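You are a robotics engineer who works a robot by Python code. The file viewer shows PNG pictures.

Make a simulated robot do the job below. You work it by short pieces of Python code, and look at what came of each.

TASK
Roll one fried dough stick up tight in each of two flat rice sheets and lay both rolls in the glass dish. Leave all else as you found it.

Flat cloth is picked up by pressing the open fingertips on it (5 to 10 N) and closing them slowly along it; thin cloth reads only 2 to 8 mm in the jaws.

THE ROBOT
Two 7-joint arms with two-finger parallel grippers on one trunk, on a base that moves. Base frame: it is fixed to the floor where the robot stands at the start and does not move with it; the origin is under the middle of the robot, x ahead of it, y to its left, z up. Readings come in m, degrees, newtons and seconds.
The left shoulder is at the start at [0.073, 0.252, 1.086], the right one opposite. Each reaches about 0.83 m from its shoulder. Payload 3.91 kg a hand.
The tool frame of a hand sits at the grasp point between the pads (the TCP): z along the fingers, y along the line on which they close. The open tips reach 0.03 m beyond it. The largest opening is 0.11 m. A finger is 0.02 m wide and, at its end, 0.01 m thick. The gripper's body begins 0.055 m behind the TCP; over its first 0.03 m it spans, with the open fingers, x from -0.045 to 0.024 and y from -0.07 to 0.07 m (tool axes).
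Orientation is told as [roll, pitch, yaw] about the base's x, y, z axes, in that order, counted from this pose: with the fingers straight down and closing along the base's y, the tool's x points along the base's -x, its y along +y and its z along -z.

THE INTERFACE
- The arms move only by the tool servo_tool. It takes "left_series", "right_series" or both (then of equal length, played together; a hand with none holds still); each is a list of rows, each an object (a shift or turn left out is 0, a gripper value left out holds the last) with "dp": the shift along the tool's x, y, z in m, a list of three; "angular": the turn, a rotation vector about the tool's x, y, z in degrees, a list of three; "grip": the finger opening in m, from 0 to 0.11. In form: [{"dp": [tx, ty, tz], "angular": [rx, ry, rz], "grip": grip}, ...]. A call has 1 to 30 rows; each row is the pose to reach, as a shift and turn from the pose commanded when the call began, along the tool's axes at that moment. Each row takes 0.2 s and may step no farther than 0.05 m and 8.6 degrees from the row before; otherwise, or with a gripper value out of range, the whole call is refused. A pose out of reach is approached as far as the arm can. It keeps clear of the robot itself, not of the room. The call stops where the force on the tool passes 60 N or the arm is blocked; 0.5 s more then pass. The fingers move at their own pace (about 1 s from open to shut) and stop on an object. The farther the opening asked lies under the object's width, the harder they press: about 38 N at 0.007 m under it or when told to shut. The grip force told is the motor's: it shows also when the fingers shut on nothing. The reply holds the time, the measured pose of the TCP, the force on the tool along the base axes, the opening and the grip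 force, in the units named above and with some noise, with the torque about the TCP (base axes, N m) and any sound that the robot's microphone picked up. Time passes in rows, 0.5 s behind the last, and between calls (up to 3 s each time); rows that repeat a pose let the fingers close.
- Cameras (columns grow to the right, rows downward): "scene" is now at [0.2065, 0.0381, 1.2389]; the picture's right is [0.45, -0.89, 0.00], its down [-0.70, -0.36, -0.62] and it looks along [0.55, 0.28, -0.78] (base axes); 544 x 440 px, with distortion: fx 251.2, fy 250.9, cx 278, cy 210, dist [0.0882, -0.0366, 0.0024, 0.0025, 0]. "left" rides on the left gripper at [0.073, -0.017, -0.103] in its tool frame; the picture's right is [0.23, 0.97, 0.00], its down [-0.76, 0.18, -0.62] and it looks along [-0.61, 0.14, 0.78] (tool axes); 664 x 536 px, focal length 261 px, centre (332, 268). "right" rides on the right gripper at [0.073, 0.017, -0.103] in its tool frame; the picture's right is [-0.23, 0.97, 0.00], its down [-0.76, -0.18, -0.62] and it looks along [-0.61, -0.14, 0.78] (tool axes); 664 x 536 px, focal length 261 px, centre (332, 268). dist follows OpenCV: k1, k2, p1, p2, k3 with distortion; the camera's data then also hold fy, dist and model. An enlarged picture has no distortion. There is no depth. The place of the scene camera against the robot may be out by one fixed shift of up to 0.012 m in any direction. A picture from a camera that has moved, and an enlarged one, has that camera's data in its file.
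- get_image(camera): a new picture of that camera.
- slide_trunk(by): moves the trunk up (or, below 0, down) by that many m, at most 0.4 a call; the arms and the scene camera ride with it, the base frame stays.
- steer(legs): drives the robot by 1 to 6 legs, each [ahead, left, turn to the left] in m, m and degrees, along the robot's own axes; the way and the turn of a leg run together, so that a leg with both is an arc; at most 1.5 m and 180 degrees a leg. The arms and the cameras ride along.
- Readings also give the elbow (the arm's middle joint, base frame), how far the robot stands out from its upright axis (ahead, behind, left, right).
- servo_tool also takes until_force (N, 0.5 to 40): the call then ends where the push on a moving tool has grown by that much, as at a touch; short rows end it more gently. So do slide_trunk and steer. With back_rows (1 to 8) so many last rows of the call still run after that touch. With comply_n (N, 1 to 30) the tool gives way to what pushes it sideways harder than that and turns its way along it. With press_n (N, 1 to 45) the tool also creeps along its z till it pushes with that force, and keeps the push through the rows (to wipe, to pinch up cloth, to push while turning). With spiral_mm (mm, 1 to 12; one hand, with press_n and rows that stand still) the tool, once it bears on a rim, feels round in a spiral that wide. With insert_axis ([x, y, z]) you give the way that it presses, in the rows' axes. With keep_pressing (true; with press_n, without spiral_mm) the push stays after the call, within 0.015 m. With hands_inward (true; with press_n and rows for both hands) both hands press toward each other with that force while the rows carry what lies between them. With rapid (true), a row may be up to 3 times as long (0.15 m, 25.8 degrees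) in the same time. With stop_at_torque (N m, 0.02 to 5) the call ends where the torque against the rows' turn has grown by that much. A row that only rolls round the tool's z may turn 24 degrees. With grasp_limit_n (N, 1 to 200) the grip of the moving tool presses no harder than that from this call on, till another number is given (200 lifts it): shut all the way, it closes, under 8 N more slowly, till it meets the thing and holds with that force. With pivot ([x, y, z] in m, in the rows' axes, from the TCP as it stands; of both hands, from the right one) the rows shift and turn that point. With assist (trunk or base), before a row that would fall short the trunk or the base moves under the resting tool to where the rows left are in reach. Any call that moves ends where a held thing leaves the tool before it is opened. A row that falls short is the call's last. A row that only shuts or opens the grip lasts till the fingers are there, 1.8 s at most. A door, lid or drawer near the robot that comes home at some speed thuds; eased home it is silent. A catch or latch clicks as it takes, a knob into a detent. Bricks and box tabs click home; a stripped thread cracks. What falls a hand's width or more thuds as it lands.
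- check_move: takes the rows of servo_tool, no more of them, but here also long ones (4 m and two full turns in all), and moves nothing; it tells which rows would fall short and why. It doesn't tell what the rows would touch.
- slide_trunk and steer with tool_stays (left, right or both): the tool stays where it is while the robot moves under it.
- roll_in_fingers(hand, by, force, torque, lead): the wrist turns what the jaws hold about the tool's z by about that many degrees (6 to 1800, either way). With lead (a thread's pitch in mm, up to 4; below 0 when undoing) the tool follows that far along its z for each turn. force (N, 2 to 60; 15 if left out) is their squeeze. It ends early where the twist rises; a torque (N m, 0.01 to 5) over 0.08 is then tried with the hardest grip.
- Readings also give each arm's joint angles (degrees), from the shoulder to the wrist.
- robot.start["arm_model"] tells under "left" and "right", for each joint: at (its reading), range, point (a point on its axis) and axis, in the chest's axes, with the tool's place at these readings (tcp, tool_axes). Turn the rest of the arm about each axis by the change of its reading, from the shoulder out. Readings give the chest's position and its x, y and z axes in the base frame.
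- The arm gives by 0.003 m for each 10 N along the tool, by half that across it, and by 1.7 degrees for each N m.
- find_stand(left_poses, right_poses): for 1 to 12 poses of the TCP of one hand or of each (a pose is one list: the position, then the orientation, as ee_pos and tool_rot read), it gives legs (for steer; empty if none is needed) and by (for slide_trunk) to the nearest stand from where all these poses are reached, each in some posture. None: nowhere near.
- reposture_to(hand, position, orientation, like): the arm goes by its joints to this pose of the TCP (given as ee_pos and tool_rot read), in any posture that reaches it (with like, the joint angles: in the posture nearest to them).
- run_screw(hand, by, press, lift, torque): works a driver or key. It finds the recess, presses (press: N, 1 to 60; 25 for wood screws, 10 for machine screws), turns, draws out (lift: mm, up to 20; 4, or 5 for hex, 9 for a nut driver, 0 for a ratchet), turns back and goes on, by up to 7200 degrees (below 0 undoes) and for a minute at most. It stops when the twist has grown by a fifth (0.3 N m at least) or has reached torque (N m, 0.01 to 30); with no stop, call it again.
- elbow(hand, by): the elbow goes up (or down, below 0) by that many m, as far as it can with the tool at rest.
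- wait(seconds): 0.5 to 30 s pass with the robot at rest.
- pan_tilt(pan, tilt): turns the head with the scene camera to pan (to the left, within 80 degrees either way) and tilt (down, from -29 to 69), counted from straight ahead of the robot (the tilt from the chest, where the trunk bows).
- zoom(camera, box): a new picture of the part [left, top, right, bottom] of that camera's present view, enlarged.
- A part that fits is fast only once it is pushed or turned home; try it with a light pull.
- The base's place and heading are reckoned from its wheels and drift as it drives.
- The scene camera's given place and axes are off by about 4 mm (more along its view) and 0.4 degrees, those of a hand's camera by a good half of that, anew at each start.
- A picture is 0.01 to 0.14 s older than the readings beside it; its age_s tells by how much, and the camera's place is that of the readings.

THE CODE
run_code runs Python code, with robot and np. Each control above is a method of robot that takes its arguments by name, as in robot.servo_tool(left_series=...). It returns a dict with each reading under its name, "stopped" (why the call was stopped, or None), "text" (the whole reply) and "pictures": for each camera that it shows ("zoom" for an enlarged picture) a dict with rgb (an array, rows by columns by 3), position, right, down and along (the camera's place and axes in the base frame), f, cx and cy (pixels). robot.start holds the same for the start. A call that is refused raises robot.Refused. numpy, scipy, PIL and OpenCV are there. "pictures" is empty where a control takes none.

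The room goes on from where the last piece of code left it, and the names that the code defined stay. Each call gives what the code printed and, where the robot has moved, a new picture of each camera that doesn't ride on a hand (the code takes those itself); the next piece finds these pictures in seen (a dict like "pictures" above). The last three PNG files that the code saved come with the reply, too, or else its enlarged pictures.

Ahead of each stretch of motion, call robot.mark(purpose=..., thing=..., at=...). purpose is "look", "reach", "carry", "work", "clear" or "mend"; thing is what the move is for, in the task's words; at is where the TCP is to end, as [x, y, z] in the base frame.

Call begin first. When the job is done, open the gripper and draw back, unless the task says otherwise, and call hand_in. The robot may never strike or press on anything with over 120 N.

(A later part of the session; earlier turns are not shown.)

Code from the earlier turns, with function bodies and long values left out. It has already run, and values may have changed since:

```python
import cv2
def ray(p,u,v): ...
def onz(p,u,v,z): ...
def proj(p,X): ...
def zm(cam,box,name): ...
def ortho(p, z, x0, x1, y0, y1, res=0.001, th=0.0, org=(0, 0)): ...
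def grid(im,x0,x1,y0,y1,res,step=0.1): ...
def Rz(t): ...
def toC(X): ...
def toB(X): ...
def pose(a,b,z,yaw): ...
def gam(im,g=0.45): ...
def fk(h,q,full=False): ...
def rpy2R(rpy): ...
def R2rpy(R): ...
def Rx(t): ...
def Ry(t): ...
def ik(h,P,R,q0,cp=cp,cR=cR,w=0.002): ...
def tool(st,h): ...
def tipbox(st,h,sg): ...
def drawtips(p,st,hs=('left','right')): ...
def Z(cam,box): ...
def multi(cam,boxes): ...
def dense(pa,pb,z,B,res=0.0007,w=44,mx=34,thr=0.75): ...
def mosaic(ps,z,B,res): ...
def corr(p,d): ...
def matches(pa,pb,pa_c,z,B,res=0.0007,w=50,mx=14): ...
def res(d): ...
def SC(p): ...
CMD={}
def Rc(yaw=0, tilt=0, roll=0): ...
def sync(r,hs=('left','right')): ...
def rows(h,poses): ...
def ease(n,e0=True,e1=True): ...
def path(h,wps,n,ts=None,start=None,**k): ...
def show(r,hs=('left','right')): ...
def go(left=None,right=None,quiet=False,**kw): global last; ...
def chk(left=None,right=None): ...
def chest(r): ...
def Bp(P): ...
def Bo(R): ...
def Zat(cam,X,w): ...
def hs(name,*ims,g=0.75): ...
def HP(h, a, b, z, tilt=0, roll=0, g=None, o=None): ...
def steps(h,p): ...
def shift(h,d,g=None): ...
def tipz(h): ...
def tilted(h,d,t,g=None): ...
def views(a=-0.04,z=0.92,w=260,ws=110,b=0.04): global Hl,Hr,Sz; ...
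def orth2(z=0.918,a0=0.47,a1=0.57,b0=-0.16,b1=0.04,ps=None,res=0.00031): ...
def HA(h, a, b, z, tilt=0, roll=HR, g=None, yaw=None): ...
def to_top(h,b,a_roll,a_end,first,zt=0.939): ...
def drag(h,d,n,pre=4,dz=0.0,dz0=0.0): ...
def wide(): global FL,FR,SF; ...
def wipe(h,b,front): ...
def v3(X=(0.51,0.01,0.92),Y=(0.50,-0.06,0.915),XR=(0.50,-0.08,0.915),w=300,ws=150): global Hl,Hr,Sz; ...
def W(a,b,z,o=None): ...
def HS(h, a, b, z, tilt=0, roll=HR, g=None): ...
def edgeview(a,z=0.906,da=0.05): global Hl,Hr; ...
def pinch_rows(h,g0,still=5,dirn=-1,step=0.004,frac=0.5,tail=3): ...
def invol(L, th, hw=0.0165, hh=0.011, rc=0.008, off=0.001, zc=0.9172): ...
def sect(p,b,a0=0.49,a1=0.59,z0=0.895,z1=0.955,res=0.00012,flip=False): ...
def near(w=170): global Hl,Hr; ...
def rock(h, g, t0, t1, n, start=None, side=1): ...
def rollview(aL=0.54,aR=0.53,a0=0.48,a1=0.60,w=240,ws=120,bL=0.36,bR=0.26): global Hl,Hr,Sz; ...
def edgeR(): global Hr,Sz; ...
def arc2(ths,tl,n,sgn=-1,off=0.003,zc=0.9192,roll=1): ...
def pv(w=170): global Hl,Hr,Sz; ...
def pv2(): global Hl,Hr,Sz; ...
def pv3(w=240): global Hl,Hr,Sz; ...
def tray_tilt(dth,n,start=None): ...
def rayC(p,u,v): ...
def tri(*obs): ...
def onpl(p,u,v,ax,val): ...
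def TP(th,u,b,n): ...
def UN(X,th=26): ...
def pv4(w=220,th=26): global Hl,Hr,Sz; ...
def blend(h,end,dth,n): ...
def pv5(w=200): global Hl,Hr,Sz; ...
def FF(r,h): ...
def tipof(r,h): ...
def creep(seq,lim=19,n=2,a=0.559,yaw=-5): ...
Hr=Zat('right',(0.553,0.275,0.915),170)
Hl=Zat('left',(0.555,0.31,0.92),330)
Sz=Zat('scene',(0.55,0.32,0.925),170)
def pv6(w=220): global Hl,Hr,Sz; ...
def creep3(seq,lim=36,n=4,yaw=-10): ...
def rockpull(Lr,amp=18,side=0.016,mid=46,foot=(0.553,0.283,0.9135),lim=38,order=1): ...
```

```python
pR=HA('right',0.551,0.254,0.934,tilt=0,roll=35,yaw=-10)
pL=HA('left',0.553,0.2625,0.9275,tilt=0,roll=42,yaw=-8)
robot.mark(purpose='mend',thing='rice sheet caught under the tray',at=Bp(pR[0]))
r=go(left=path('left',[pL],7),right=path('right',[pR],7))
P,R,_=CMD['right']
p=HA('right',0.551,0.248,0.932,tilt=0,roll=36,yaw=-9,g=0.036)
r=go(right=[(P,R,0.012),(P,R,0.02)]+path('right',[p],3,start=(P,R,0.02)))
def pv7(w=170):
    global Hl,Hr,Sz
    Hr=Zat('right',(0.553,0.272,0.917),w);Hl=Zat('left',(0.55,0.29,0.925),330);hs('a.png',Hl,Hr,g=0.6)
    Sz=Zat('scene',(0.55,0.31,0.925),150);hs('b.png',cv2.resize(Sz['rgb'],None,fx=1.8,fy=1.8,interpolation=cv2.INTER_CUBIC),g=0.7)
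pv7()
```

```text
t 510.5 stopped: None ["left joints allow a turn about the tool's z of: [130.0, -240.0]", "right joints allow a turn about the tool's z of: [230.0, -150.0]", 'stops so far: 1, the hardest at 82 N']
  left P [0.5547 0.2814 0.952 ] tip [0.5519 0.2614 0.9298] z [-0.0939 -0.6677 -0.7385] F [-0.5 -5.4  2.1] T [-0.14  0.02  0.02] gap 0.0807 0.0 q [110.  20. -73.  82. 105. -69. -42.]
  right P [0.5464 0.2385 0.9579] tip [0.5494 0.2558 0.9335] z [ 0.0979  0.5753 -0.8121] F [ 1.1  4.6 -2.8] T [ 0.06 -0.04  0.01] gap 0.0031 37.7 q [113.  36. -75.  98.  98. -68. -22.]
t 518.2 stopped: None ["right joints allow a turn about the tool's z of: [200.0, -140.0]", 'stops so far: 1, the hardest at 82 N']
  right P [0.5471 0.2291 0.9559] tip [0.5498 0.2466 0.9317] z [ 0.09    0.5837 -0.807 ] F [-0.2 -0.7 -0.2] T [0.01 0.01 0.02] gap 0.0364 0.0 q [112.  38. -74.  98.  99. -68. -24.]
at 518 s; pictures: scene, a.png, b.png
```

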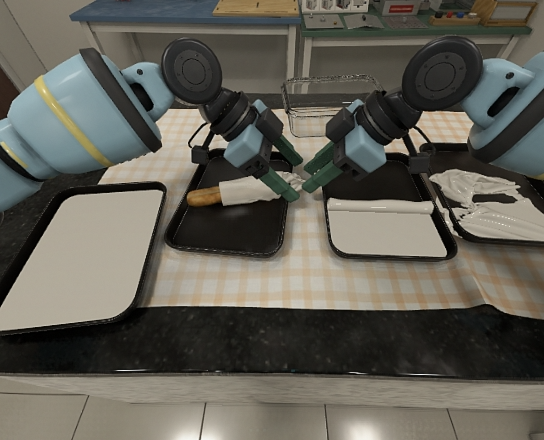

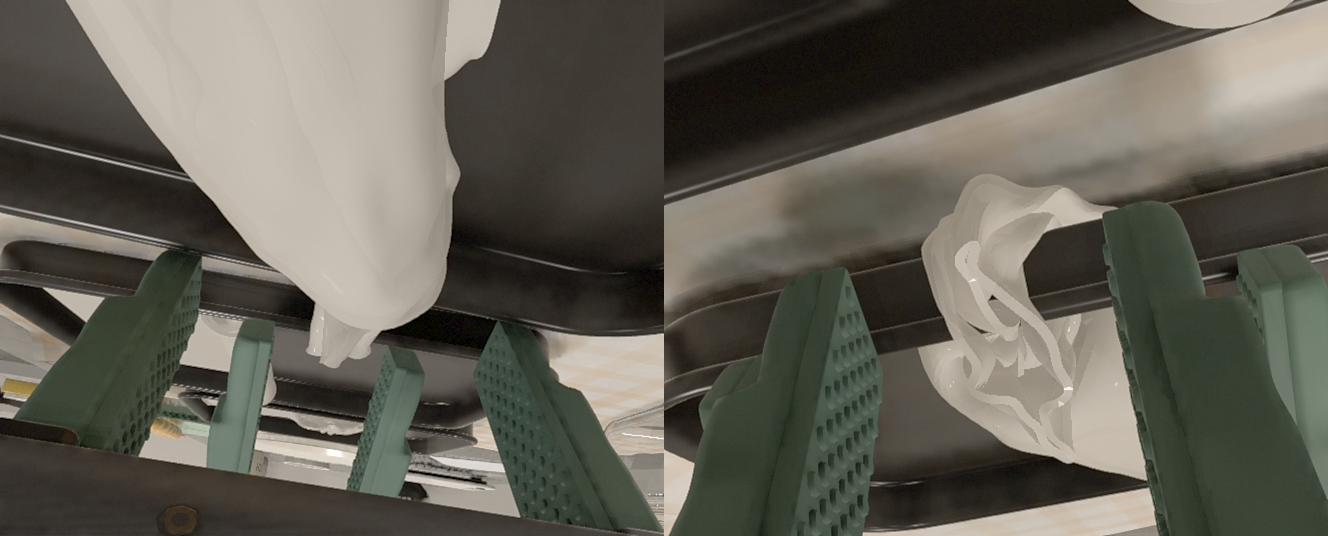

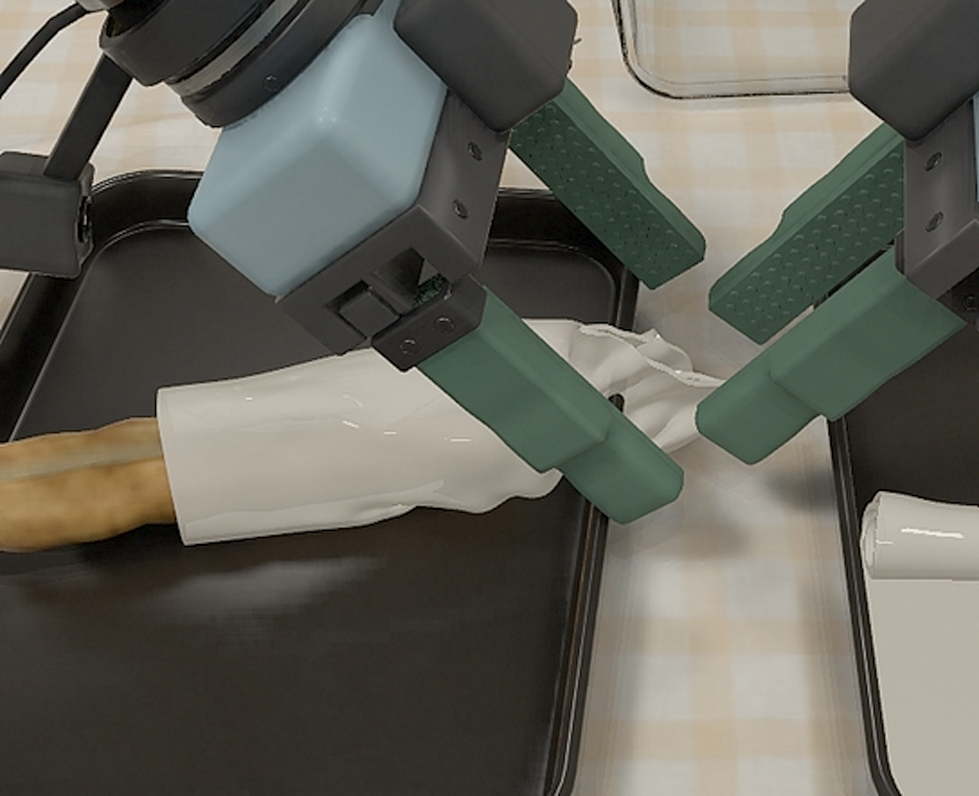

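```python
Hz=Zat('right',(0.555,0.275,0.926),120);Sb=Zat('scene',(0.555,0.275,0.928),60);Hy=Zat('left',(0.555,0.28,0.935),150)
hs('a.png',Hz,Sb,g=0.8)
for uv in [(1070-664,460),(1068-664,392),(975-664,400),(965-664,245),(990-664,178)]:
    print(uv,[np.round(onpl(Hr,*uv,1,b),4) for b in (0.25,0.265,0.28,0.295)])
for uv in [(580,325),(655,332),(722,385),(612,398)]:
    print(uv,[np.round(onpl(Sz,uv[0]/1.8,uv[1]/1.8,2,z),4) for z in (0.922,0.935,0.945)])
hs('b.png',Hy,g=0.8)
```

```text
(406, 460) [array([0.5416, 0.25  , 0.9593]), array([0.5448, 0.265 , 0.9552]), array([0.5479, 0.28  , 0.9512]), array([0.5511, 0.295 , 0.9471])]
(404, 392) [array([0.5402, 0.25  , 0.9494]), array([0.5432, 0.265 , 0.9442]), array([0.5462, 0.28  , 0.939 ]), array([0.5493, 0.295 , 0.9339])]
(311, 400) [array([0.5542, 0.25  , 0.9471]), array([0.5587, 0.265 , 0.9417]), array([0.5633, 0.28  , 0.9363]), array([0.5679, 0.295 , 0.9309])]
(301, 245) [array([0.5521, 0.25  , 0.9221]), array([0.5565, 0.265 , 0.9139]), array([0.5608, 0.28  , 0.9058]), array([0.5652, 0.295 , 0.8976])]
(326, 178) [array([0.5465, 0.25  , 0.9122]), array([0.5502, 0.265 , 0.903 ]), array([0.554 , 0.28  , 0.8937]), array([0.5577, 0.295 , 0.8845])]
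(580, 325) [array([0.5825, 0.2854, 0.922 ]), array([0.5678, 0.2861, 0.935 ]), array([0.5564, 0.2866, 0.945 ])]
(655, 332) [array([0.5793, 0.2643, 0.922 ]), array([0.5646, 0.2658, 0.935 ]), array([0.5534, 0.267 , 0.945 ])]
(722, 385) [array([0.5573, 0.2471, 0.922 ]), array([0.5436, 0.2494, 0.935 ]), array([0.5331, 0.2512, 0.945 ])]
(612, 398) [array([0.5526, 0.2776, 0.922 ]), array([0.5391, 0.2786, 0.935 ]), array([0.5287, 0.2794, 0.945 ])]
at 518 s; pictures: a.png, b.png
```

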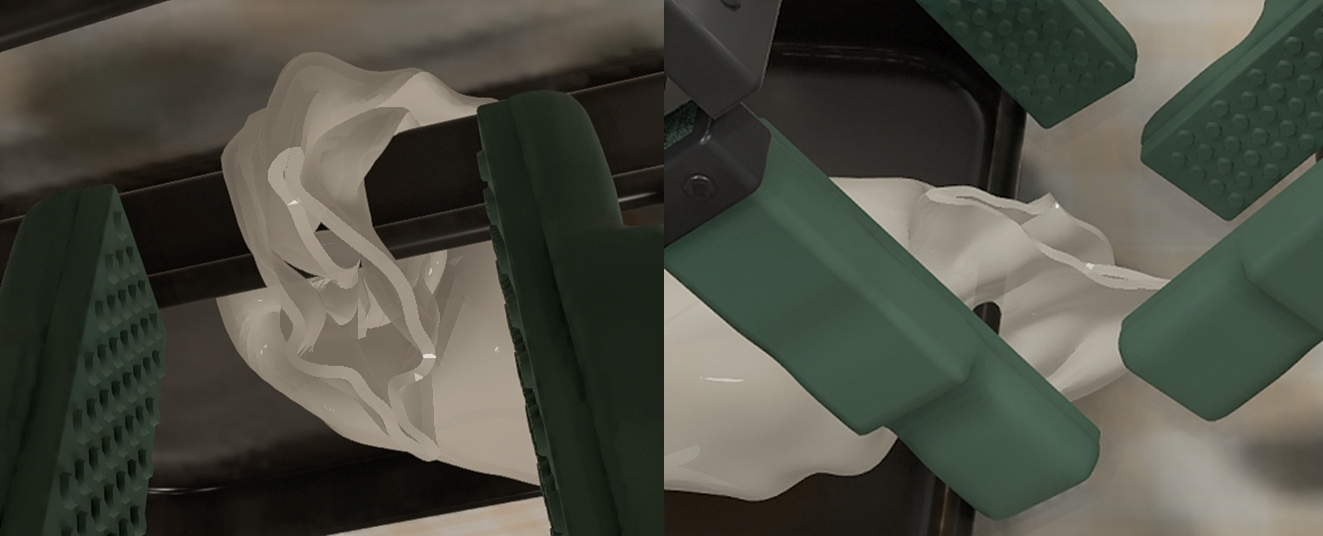

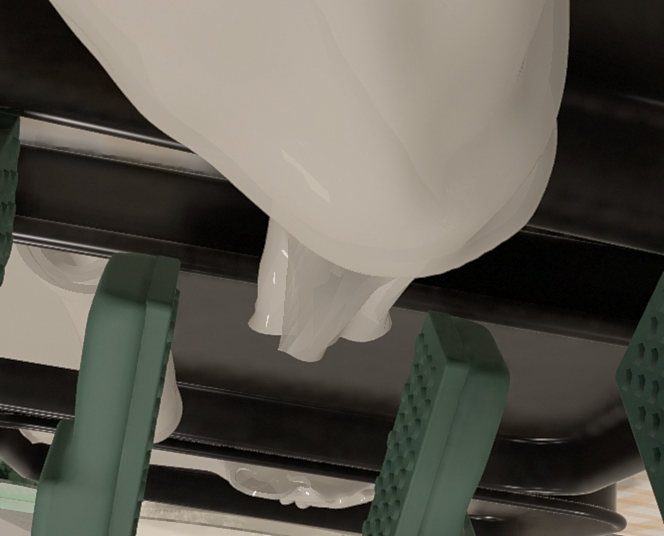

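```python
p1=HA('right',0.552,0.268,0.937,tilt=0,roll=35,yaw=-7,g=0.042)
p2=HA('right',0.553,0.283,0.9325,tilt=0,roll=34,yaw=-7,g=0.042)
Rr=path('right',[p1,p2],8);chk(right=Rr)
robot.mark(purpose='mend',thing='rice sheet caught under the tray',at=Bp(p2[0]))
r=go(right=Rr,until_force=4)
P,R,_=CMD['right']
r=go(right=[(P,R,g) for g in (0.03,0.02,0.01,0.0,0.0)],grasp_limit_n=38);pv7(220)
```

```text
every row is in reach
t 520.4 stopped: None ["right joints allow a turn about the tool's z of: [230.0, -150.0]", 'stops so far: 1, the hardest at 82 N']
  right P [0.5502 0.2669 0.9567] tip [0.5523 0.2836 0.9319] z [ 0.0693  0.5563 -0.8281] F [ 0.  -0.6  0.6] T [0.01 0.01 0.02] gap 0.0414 0.1 q [113.  31. -75.  94.  97. -70. -22.]
t 522.2 stopped: None ["right joints allow a turn about the tool's z of: [230.0, -150.0]", 'stops so far: 1, the hardest at 82 N']
  right P [0.5508 0.2668 0.957 ] tip [0.5529 0.2835 0.9322] z [ 0.0701  0.5562 -0.8281] F [ 0.   1.  -0.5] T [ 0.03 -0.   -0.03] gap 0.0031 38.1 q [113.  31. -75.  94.  97. -70. -22.]
at 523 s; pictures: scene, a.png, b.png
```

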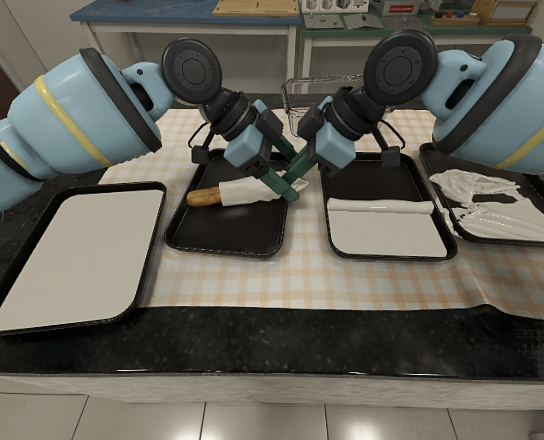

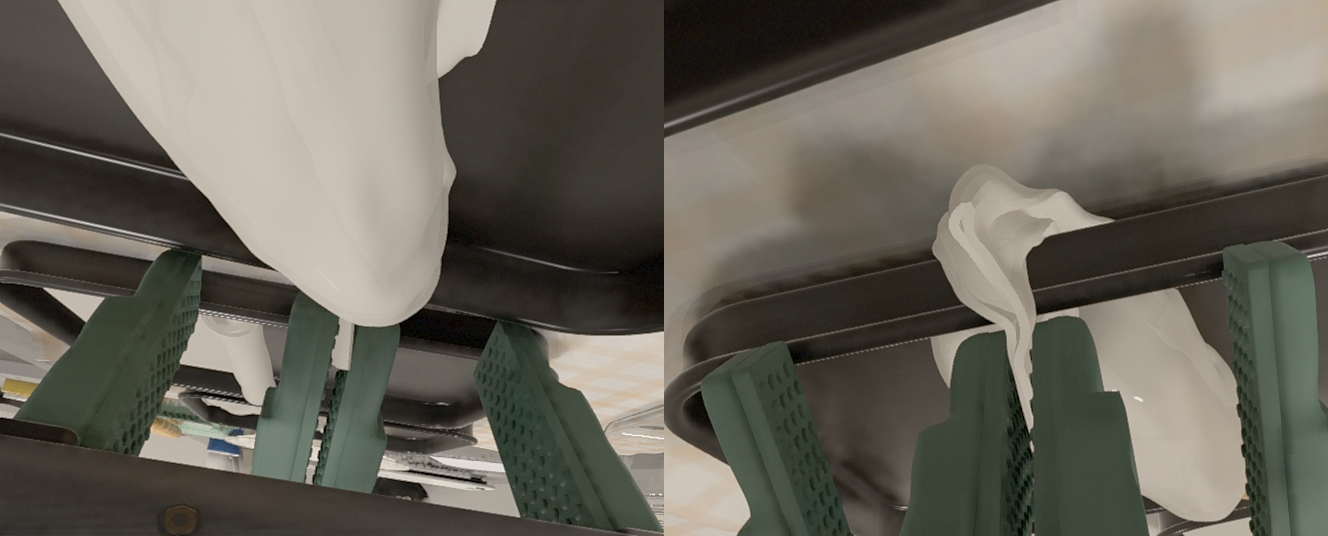

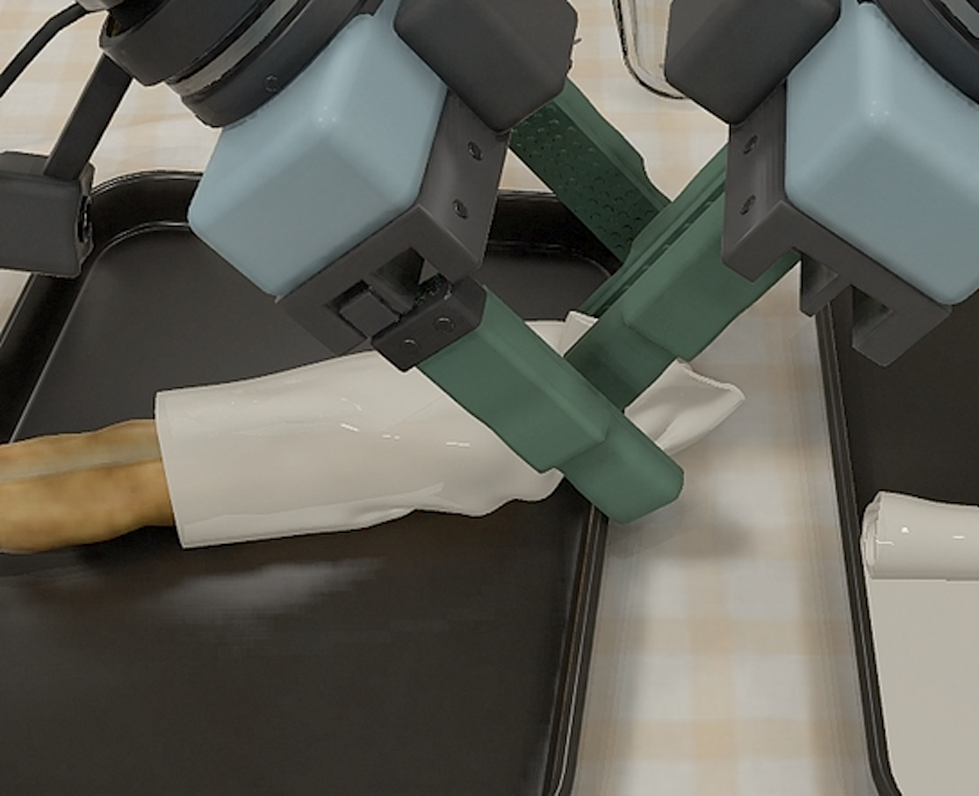

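```python
robot.mark(purpose='mend',thing='rice sheet caught under the tray',at=Bp(HA('right',0.552,0.252,0.966,tilt=0,roll=34,yaw=-7)[0]))
r=creep3([(0.553,0.277,0.942,34),(0.553,0.270,0.950,34),(0.552,0.264,0.956,34),(0.552,0.258,0.961,34),(0.551,0.252,0.966,34)],lim=24,n=3,yaw=-7)
pv7(260)
```

```text
524.3 None L [0.553  0.2614 0.9308] [-0.6 -3.   2.8] R [0.5533 0.2785 0.9394] [ 0.6  2.6 -5.2] 5.8 0.0031
525.4 None L [0.5519 0.2609 0.932 ] [-0.3 -4.6  6.4] R [0.5517 0.273  0.9461] [-0.5  5.4 -7.6] 9.3 0.0031
526.3 None L [0.5523 0.2596 0.9335] [-0.6 -7.1  8.6] R [0.5502 0.2677 0.9496] [ 0.9  8.  -9.6] 12.5 0.0031
527.1 None L [0.5522 0.2594 0.9336] [-2.5 -7.   8.3] R [0.5501 0.2607 0.9555] [  2.    8.5 -10.1] 13.4 0.0031
528.1 None L [0.5518 0.2582 0.9358] [ -2.3 -11.4  11. ] R [0.5498 0.2557 0.9577] [  1.9  10.5 -13.8] 17.4 0.0029
at 529 s; pictures: scene, a.png, b.png
```

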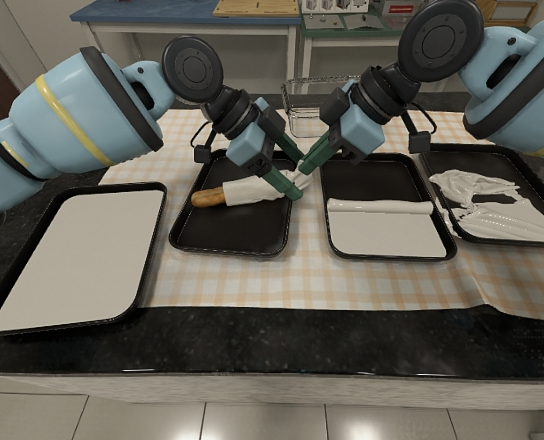

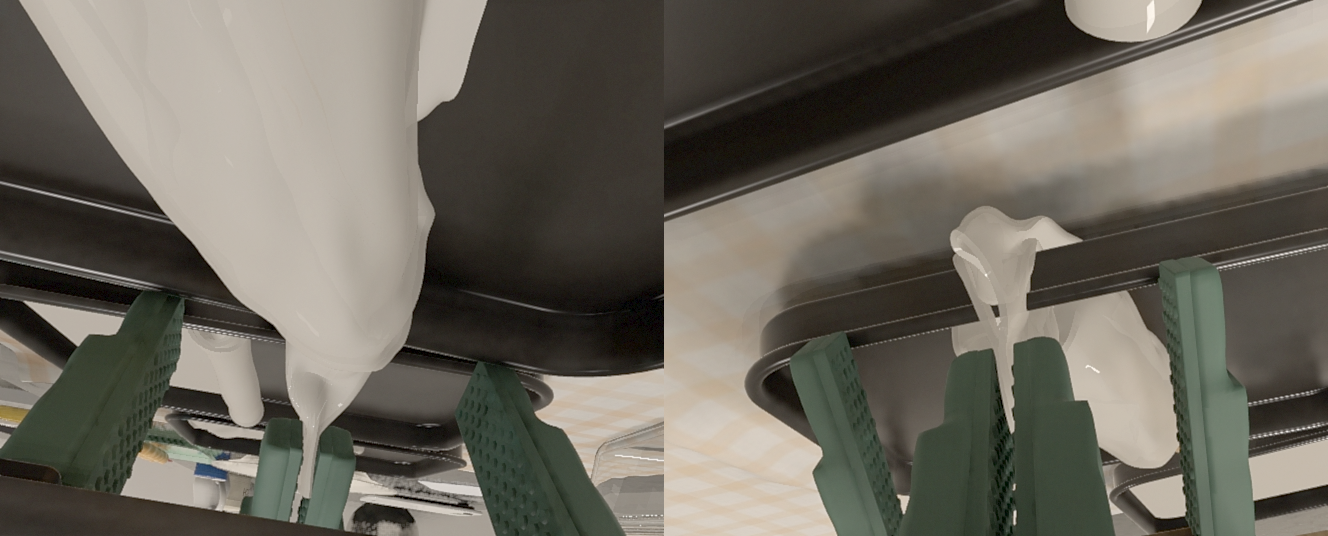

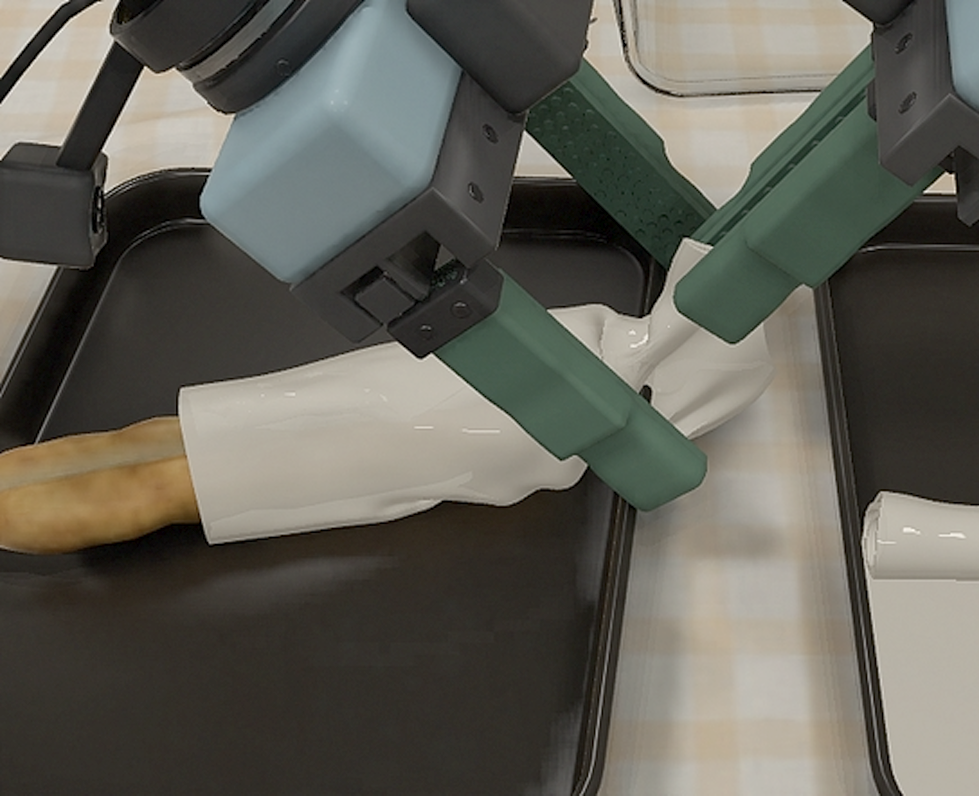

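```python
pL=HA('left',0.553,0.260,0.9235,tilt=0,roll=42,yaw=-7)
r=go(left=path('left',[pL],3));show(r,('right',))
r=creep3([(0.551,0.246,0.969,34),(0.551,0.236,0.962,34),(0.566,0.244,0.970,34),(0.552,0.254,0.979,34),(0.535,0.245,0.972,34),(0.550,0.238,0.972,34)],lim=33,n=4,yaw=-7)
pv7(260)
```

```text
t 529.6 stopped: None ["left joints allow a turn about the tool's z of: [130.0, -240.0]", 'stops so far: 1, the hardest at 82 N']
  left P [0.5547 0.2766 0.9549] tip [0.5521 0.2561 0.9331] z [-0.0869 -0.6816 -0.7266] F [-2.6 -9.  12.5] T [-0.36  0.13 -0.04] gap 0.0809 0.1 q [110.  20. -73.  82. 105. -67. -41.]
t 529.6 stopped: None ["left joints allow a turn about the tool's z of: [130.0, -240.0]", 'stops so far: 1, the hardest at 82 N']
  right P [0.5474 0.2389 0.9819] tip [0.5493 0.2557 0.9571] z [ 0.0635  0.5585 -0.8271] F [  2.9   9.9 -15.7] T [ 0.12 -0.06 -0.07] gap 0.0029 38.4 q [115.  35. -73.  96. 100. -72. -24.]
530.9 None L [0.5515 0.2538 0.9347] [ -2.3 -11.7  14.7] R [0.5505 0.2506 0.9594] [  2.4  12.2 -17.8] 21.7 0.0029
532.0 None L [0.5525 0.2551 0.9304] [ -1.7 -12.5  10.2] R [0.5494 0.2409 0.9561] [  0.8  12.6 -12. ] 17.4 0.0029
533.3 None L [0.5539 0.2556 0.9311] [ 2.1 -8.2 10. ] R [0.5626 0.2463 0.9613] [ -2.1   7.5 -11.7] 14.1 0.0029
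534.5 None L [0.5539 0.2569 0.9304] [-1.1 -5.  12.7] R [0.5513 0.2552 0.9714] [  1.9   4.7 -14.2] 15.1 0.0029
535.7 None L [0.5521 0.2571 0.9291] [-4.1 -5.4  8.1] R [0.5338 0.2471 0.9697] [ 3.9  5.7 -9.5] 11.7 0.0029
537.0 None L [0.5521 0.2555 0.9305] [-1.  -7.2  8.2] R [0.547  0.2399 0.9704] [  0.9   8.4 -10. ] 13.1 0.0029
at 537 s; pictures: scene, a.png, b.png
```

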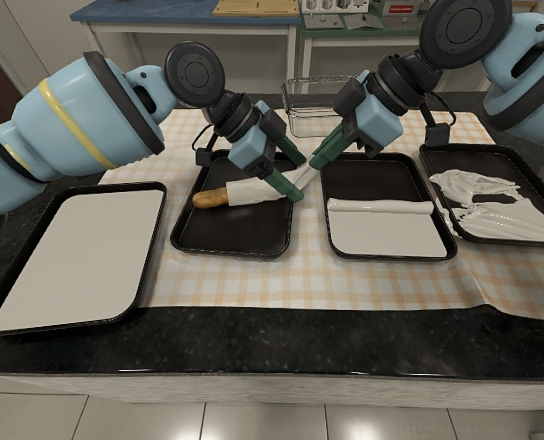

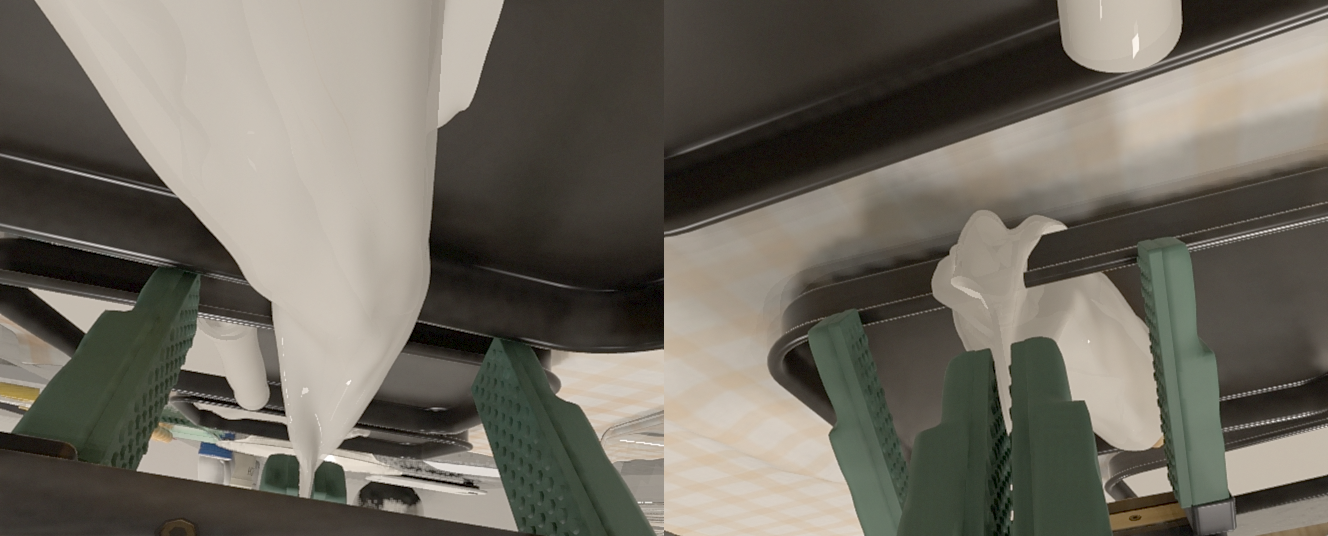

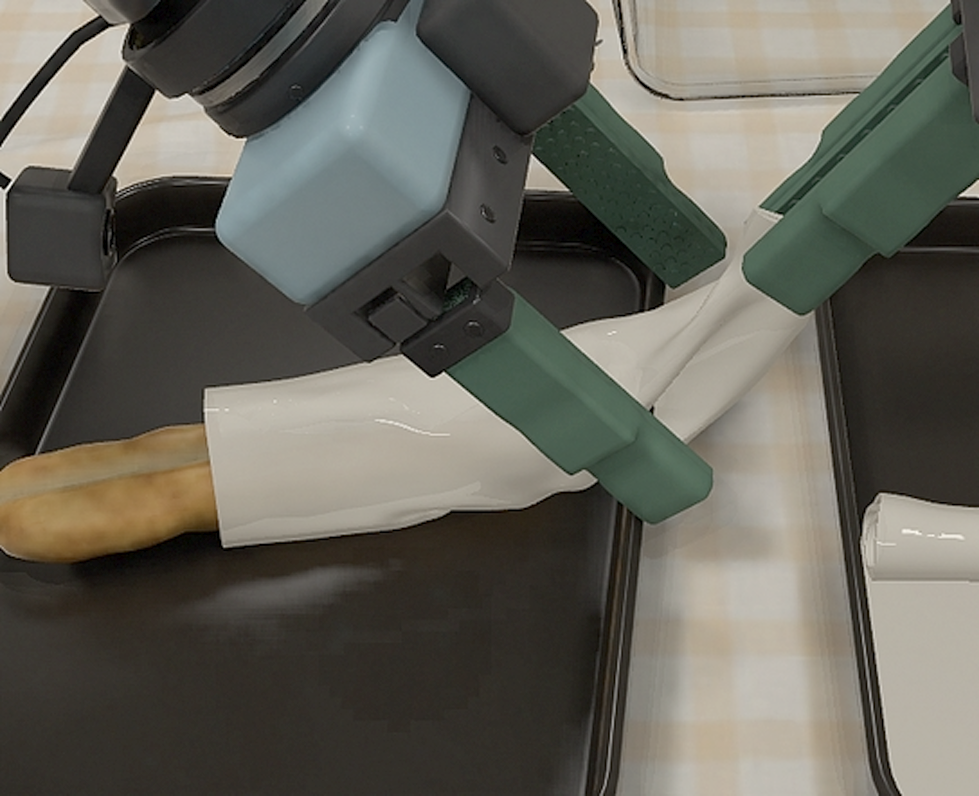

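```python
def rockpull(Lr,dL=0.008,amp=13,side=0.018,mid=49,foot=(0.553,0.278,0.922),lim=30,order=1):
    seq=[]
    for k,(th,da) in enumerate([(mid,0),(mid-amp,0),(mid,order*side),(mid+amp,0),(mid,-order*side),(mid,0)]):
        l=np.sqrt((Lr+dL*k/5)**2-da**2);t=np.radians(th)
        seq.append((foot[0]+da-0.003,foot[1]-l*np.cos(t),foot[2]+l*np.sin(t),34))
    return creep3(seq,lim=lim,yaw=-7)
robot.mark(purpose='mend',thing='rice sheet caught under the tray',at=Bp(HA('right',0.55,0.226,0.982,tilt=0,roll=34,yaw=-7)[0]))
r=rockpull(0.072)
pv7(260)
```

```text
538.1 None L [0.5533 0.2551 0.9321] [ -0.8 -12.   11.4] R [0.5475 0.2346 0.9719] [  0.7  11.4 -13.1] 17.4 0.0029
539.3 None L [0.5521 0.2548 0.9301] [ -1.8 -12.6   7. ] R [0.5485 0.2223 0.9629] [ 0.8 12.6 -9.3] 15.7 0.0029
540.5 None L [0.5537 0.2564 0.9309] [ 2.5 -9.7  9.3] R [0.5651 0.2335 0.9721] [ -3.5   8.7 -11.3] 14.7 0.0029
541.8 None L [0.5529 0.2553 0.9323] [-1.2 -7.  11.2] R [0.5489 0.2419 0.9852] [  0.6   6.2 -14.8] 16.1 0.0029
542.8 None L [0.5511 0.2554 0.9316] [-3.9 -9.8 10.2] R [0.5309 0.2315 0.976 ] [  4.7  11.1 -12.2] 17.2 0.0029
544.0 None L [0.5523 0.2546 0.9311] [-1.8 -9.9 11.3] R [0.5482 0.2273 0.9787] [  2.   10.  -11.6] 15.4 0.0029
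at 544 s; pictures: scene, a.png, b.png
```

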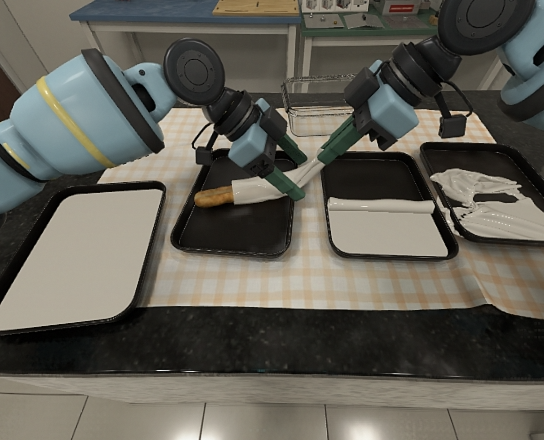

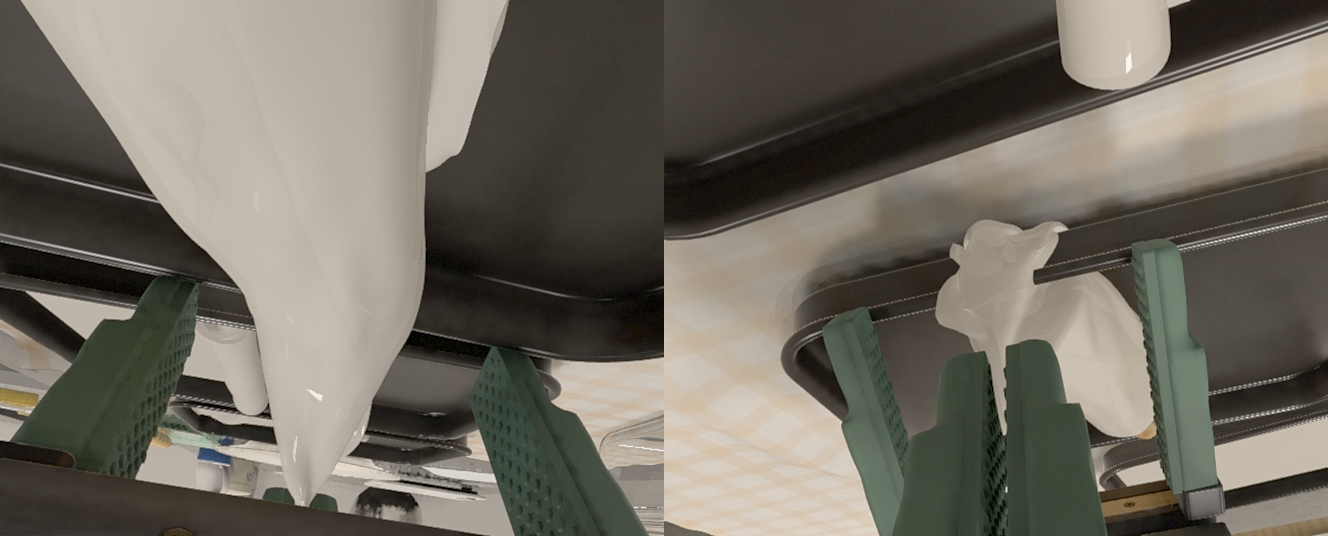

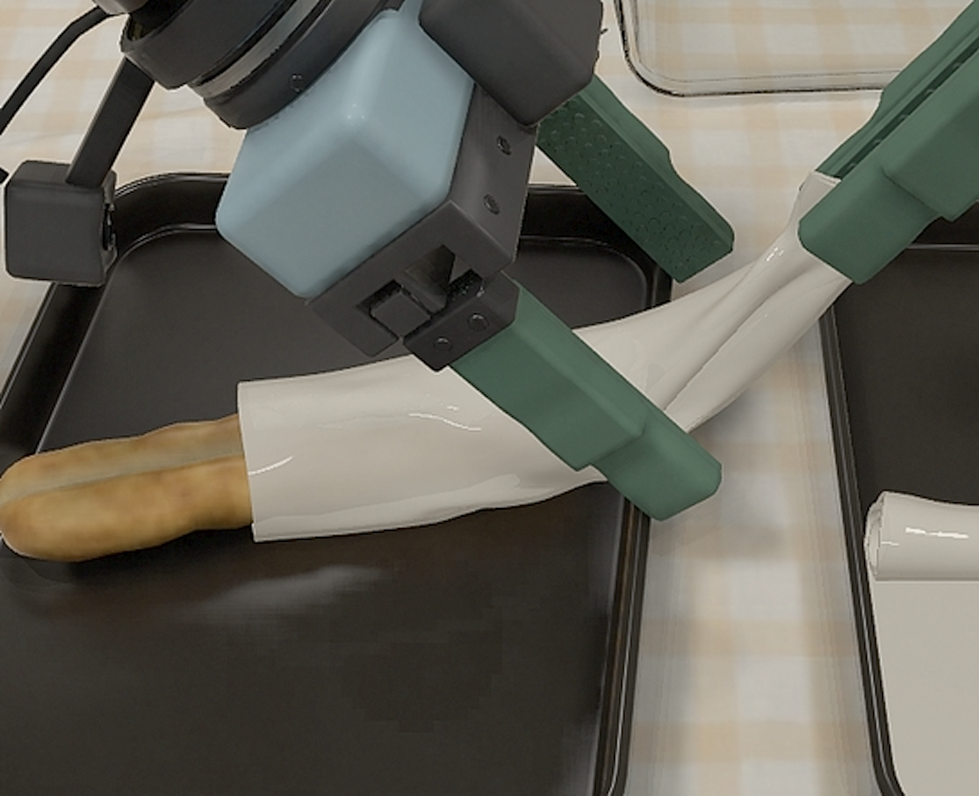

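```python
robot.mark(purpose='mend',thing='rice sheet caught under the tray',at=Bp(HA('right',0.55,0.217,0.992,tilt=0,roll=34,yaw=-7)[0]))
r=rockpull(0.084,dL=0.010,side=0.02)
pv7(260)
```

```text
544.9 None L [0.5522 0.2551 0.9311] [ -0.8 -11.3  11.4] R [0.5483 0.2265 0.9816] [  1.   12.3 -14. ] 18.7 0.0029
546.0 None L [0.5522 0.2537 0.931 ] [ -0.8 -13.6  10. ] R [0.5484 0.2131 0.9712] [  0.3  15.1 -11.3] 18.9 0.0029
547.3 None L [0.5534 0.2546 0.9311] [  2.6 -10.8  10.9] R [0.5661 0.2265 0.9814] [ -3.1   9.2 -12.9] 16.1 0.0029
548.4 None L [0.5515 0.2556 0.9327] [ 0.  -7.7 14.6] R [0.549  0.237  0.9962] [  0.7   7.5 -15.9] 17.6 0.0029
549.6 None L [0.5508 0.2541 0.932 ] [ -4.9 -11.4  12. ] R [0.5302 0.2234 0.9835] [  5.9  11.1 -14.1] 18.9 0.0029
550.9 None L [0.5537 0.2544 0.9334] [ -1.  -11.9  13. ] R [0.547  0.2202 0.9879] [  1.6  13.3 -15.1] 20.2 0.0029
at 551 s; pictures: scene, a.png, b.png
```

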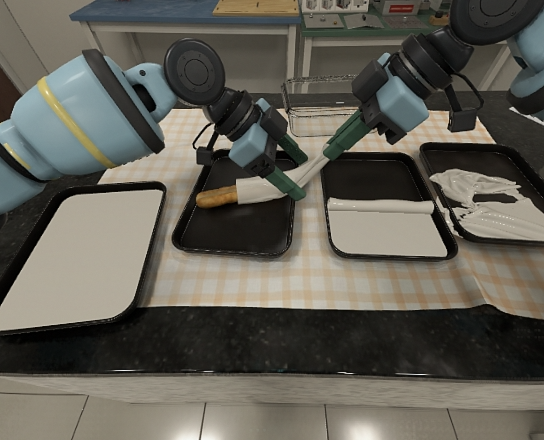

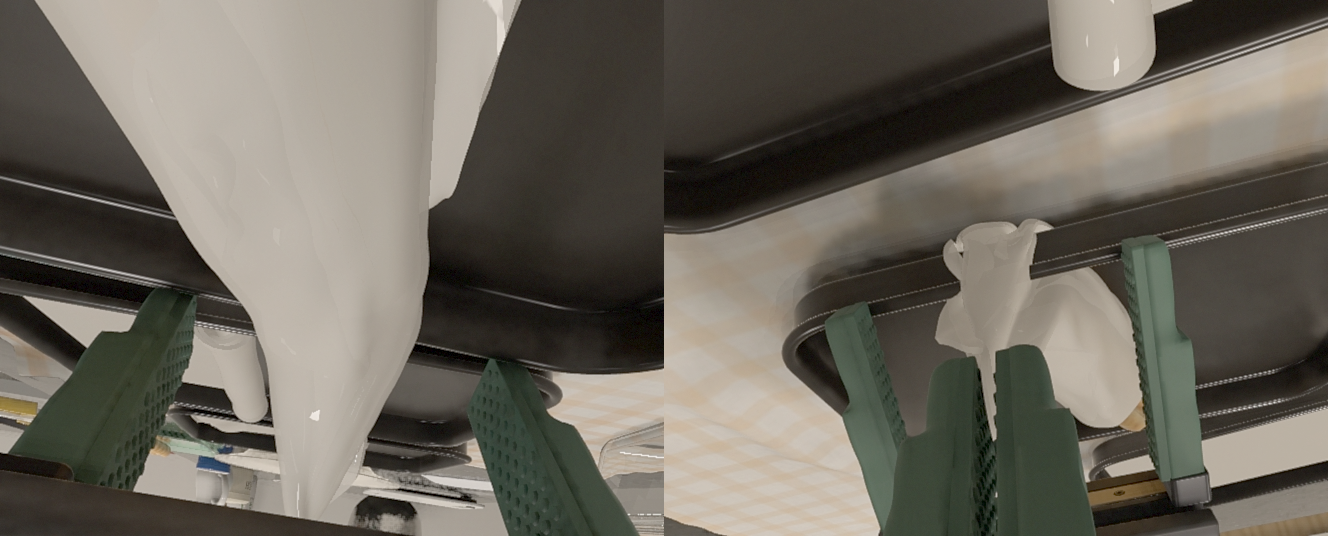

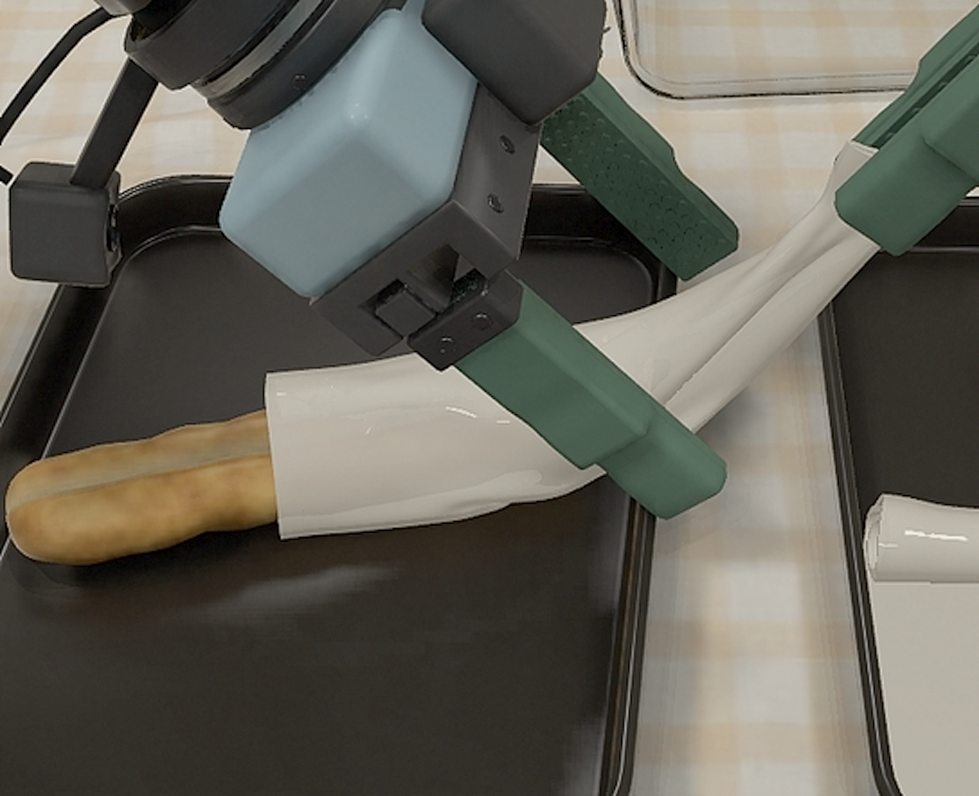

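```python
robot.mark(purpose='mend',thing='rice sheet caught under the tray',at=Bp(HA('right',0.55,0.205,0.993,tilt=0,roll=34,yaw=-7)[0]))
r=rockpull(0.096,dL=0.009,side=0.024,amp=17,mid=44,order=-1)
pv7(200)
```

```text
551.9 None L [0.5517 0.2528 0.9324] [ -1.1 -15.1  12.1] R [0.5461 0.2153 0.9829] [  0.6  14.7 -15. ] 21.0 0.0029
553.0 None L [0.5521 0.2527 0.9302] [  0.3 -17.5   7.7] R [0.5483 0.1986 0.9646] [ 0.3 18.8 -9.9] 21.2 0.0028
554.3 None L [0.55   0.2538 0.9322] [ -5.4 -14.7  13.2] R [0.5235 0.2123 0.9854] [  6.5  14.2 -15.8] 22.2 0.0028
555.4 None L [0.554  0.2565 0.9341] [ 0.3 -8.  15.3] R [0.5461 0.2293 1.0038] [  0.2   7.5 -16.3] 17.9 0.0028
556.7 None L [0.5543 0.256  0.9309] [  2.  -11.6  10.5] R [0.5706 0.2097 0.9878] [ -3.5  10.2 -11.8] 16.0 0.0028
557.8 None L [0.552  0.2538 0.9322] [ -1.1 -12.4  11.8] R [0.5468 0.2091 0.9905] [  1.   11.1 -13.2] 17.3 0.0028
at 558 s; pictures: scene, a.png, b.png
```

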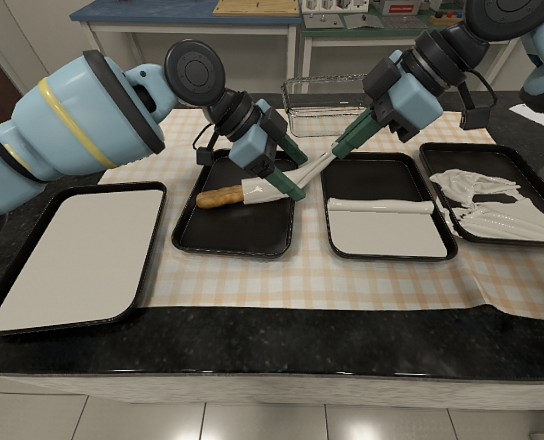

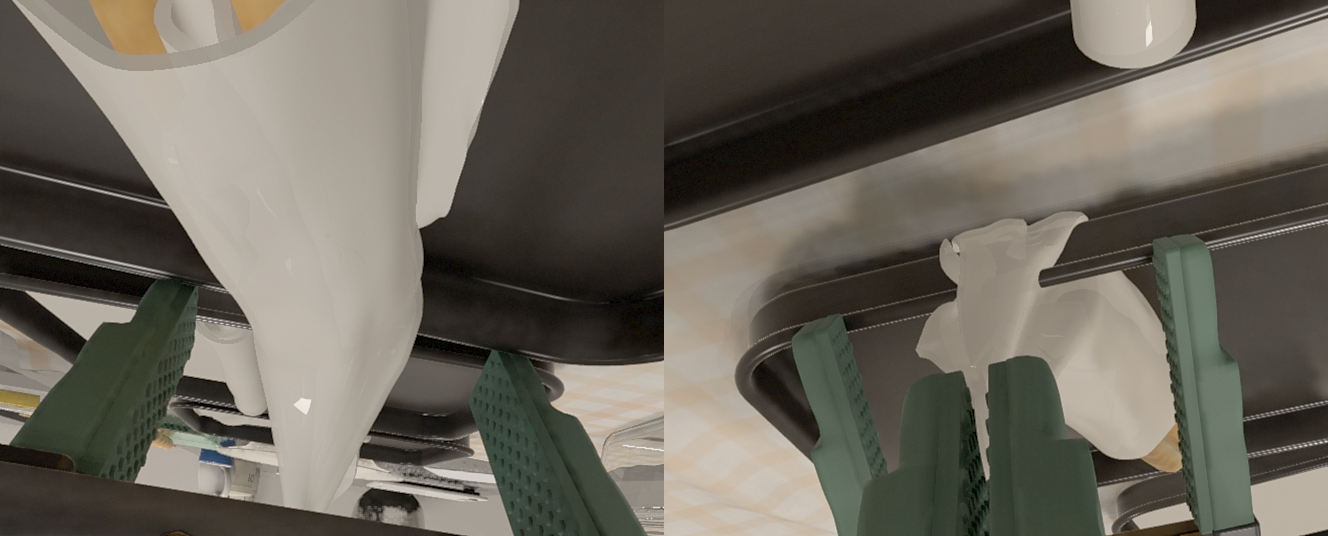

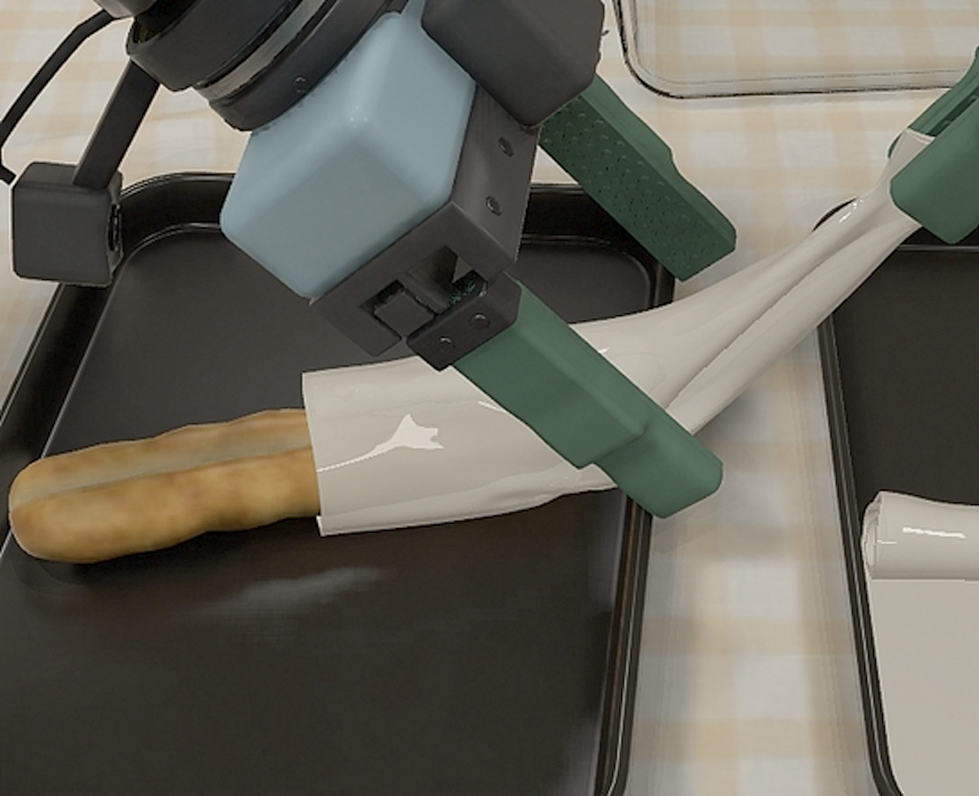

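```python
robot.mark(purpose='mend',thing='rice sheet caught under the tray',at=Bp(HA('right',0.55,0.195,1.0,tilt=0,roll=34,yaw=-7)[0]))
r=rockpull(0.108,dL=0.009,side=0.026,amp=17,mid=44,order=-1)
pv7(200)
```

```text
559.0 None L [0.5519 0.2535 0.9326] [ -1.  -12.4  12.2] R [0.5471 0.2046 0.9928] [  0.8  14.3 -15.7] 21.3 0.0028
560.2 None L [0.5512 0.2521 0.9304] [ -0.8 -17.7   8. ] R [0.5474 0.1855 0.9693] [ 0.9 17.8 -9.5] 20.2 0.0028
561.6 None L [0.5495 0.2527 0.9325] [ -6.5 -14.6  15.5] R [0.5237 0.203  0.9921] [  7.3  15.5 -15.9] 23.4 0.0028
562.7 None L [0.5533 0.2551 0.9356] [-0.8 -9.5 19.2] R [0.5473 0.2264 1.012 ] [  0.6   9.1 -20.5] 22.4 0.0028
564.0 None L [0.5553 0.2539 0.934 ] [  4.4 -14.9  13.9] R [0.5726 0.2014 0.9939] [ -4.1  15.6 -15.8] 22.6 0.0028
565.2 None L [0.5517 0.2527 0.9341] [  0.  -16.1  16.4] R [0.5501 0.1991 0.9966] [  1.1  14.8 -16.1] 21.9 0.0028
at 565 s; pictures: scene, a.png, b.png
```

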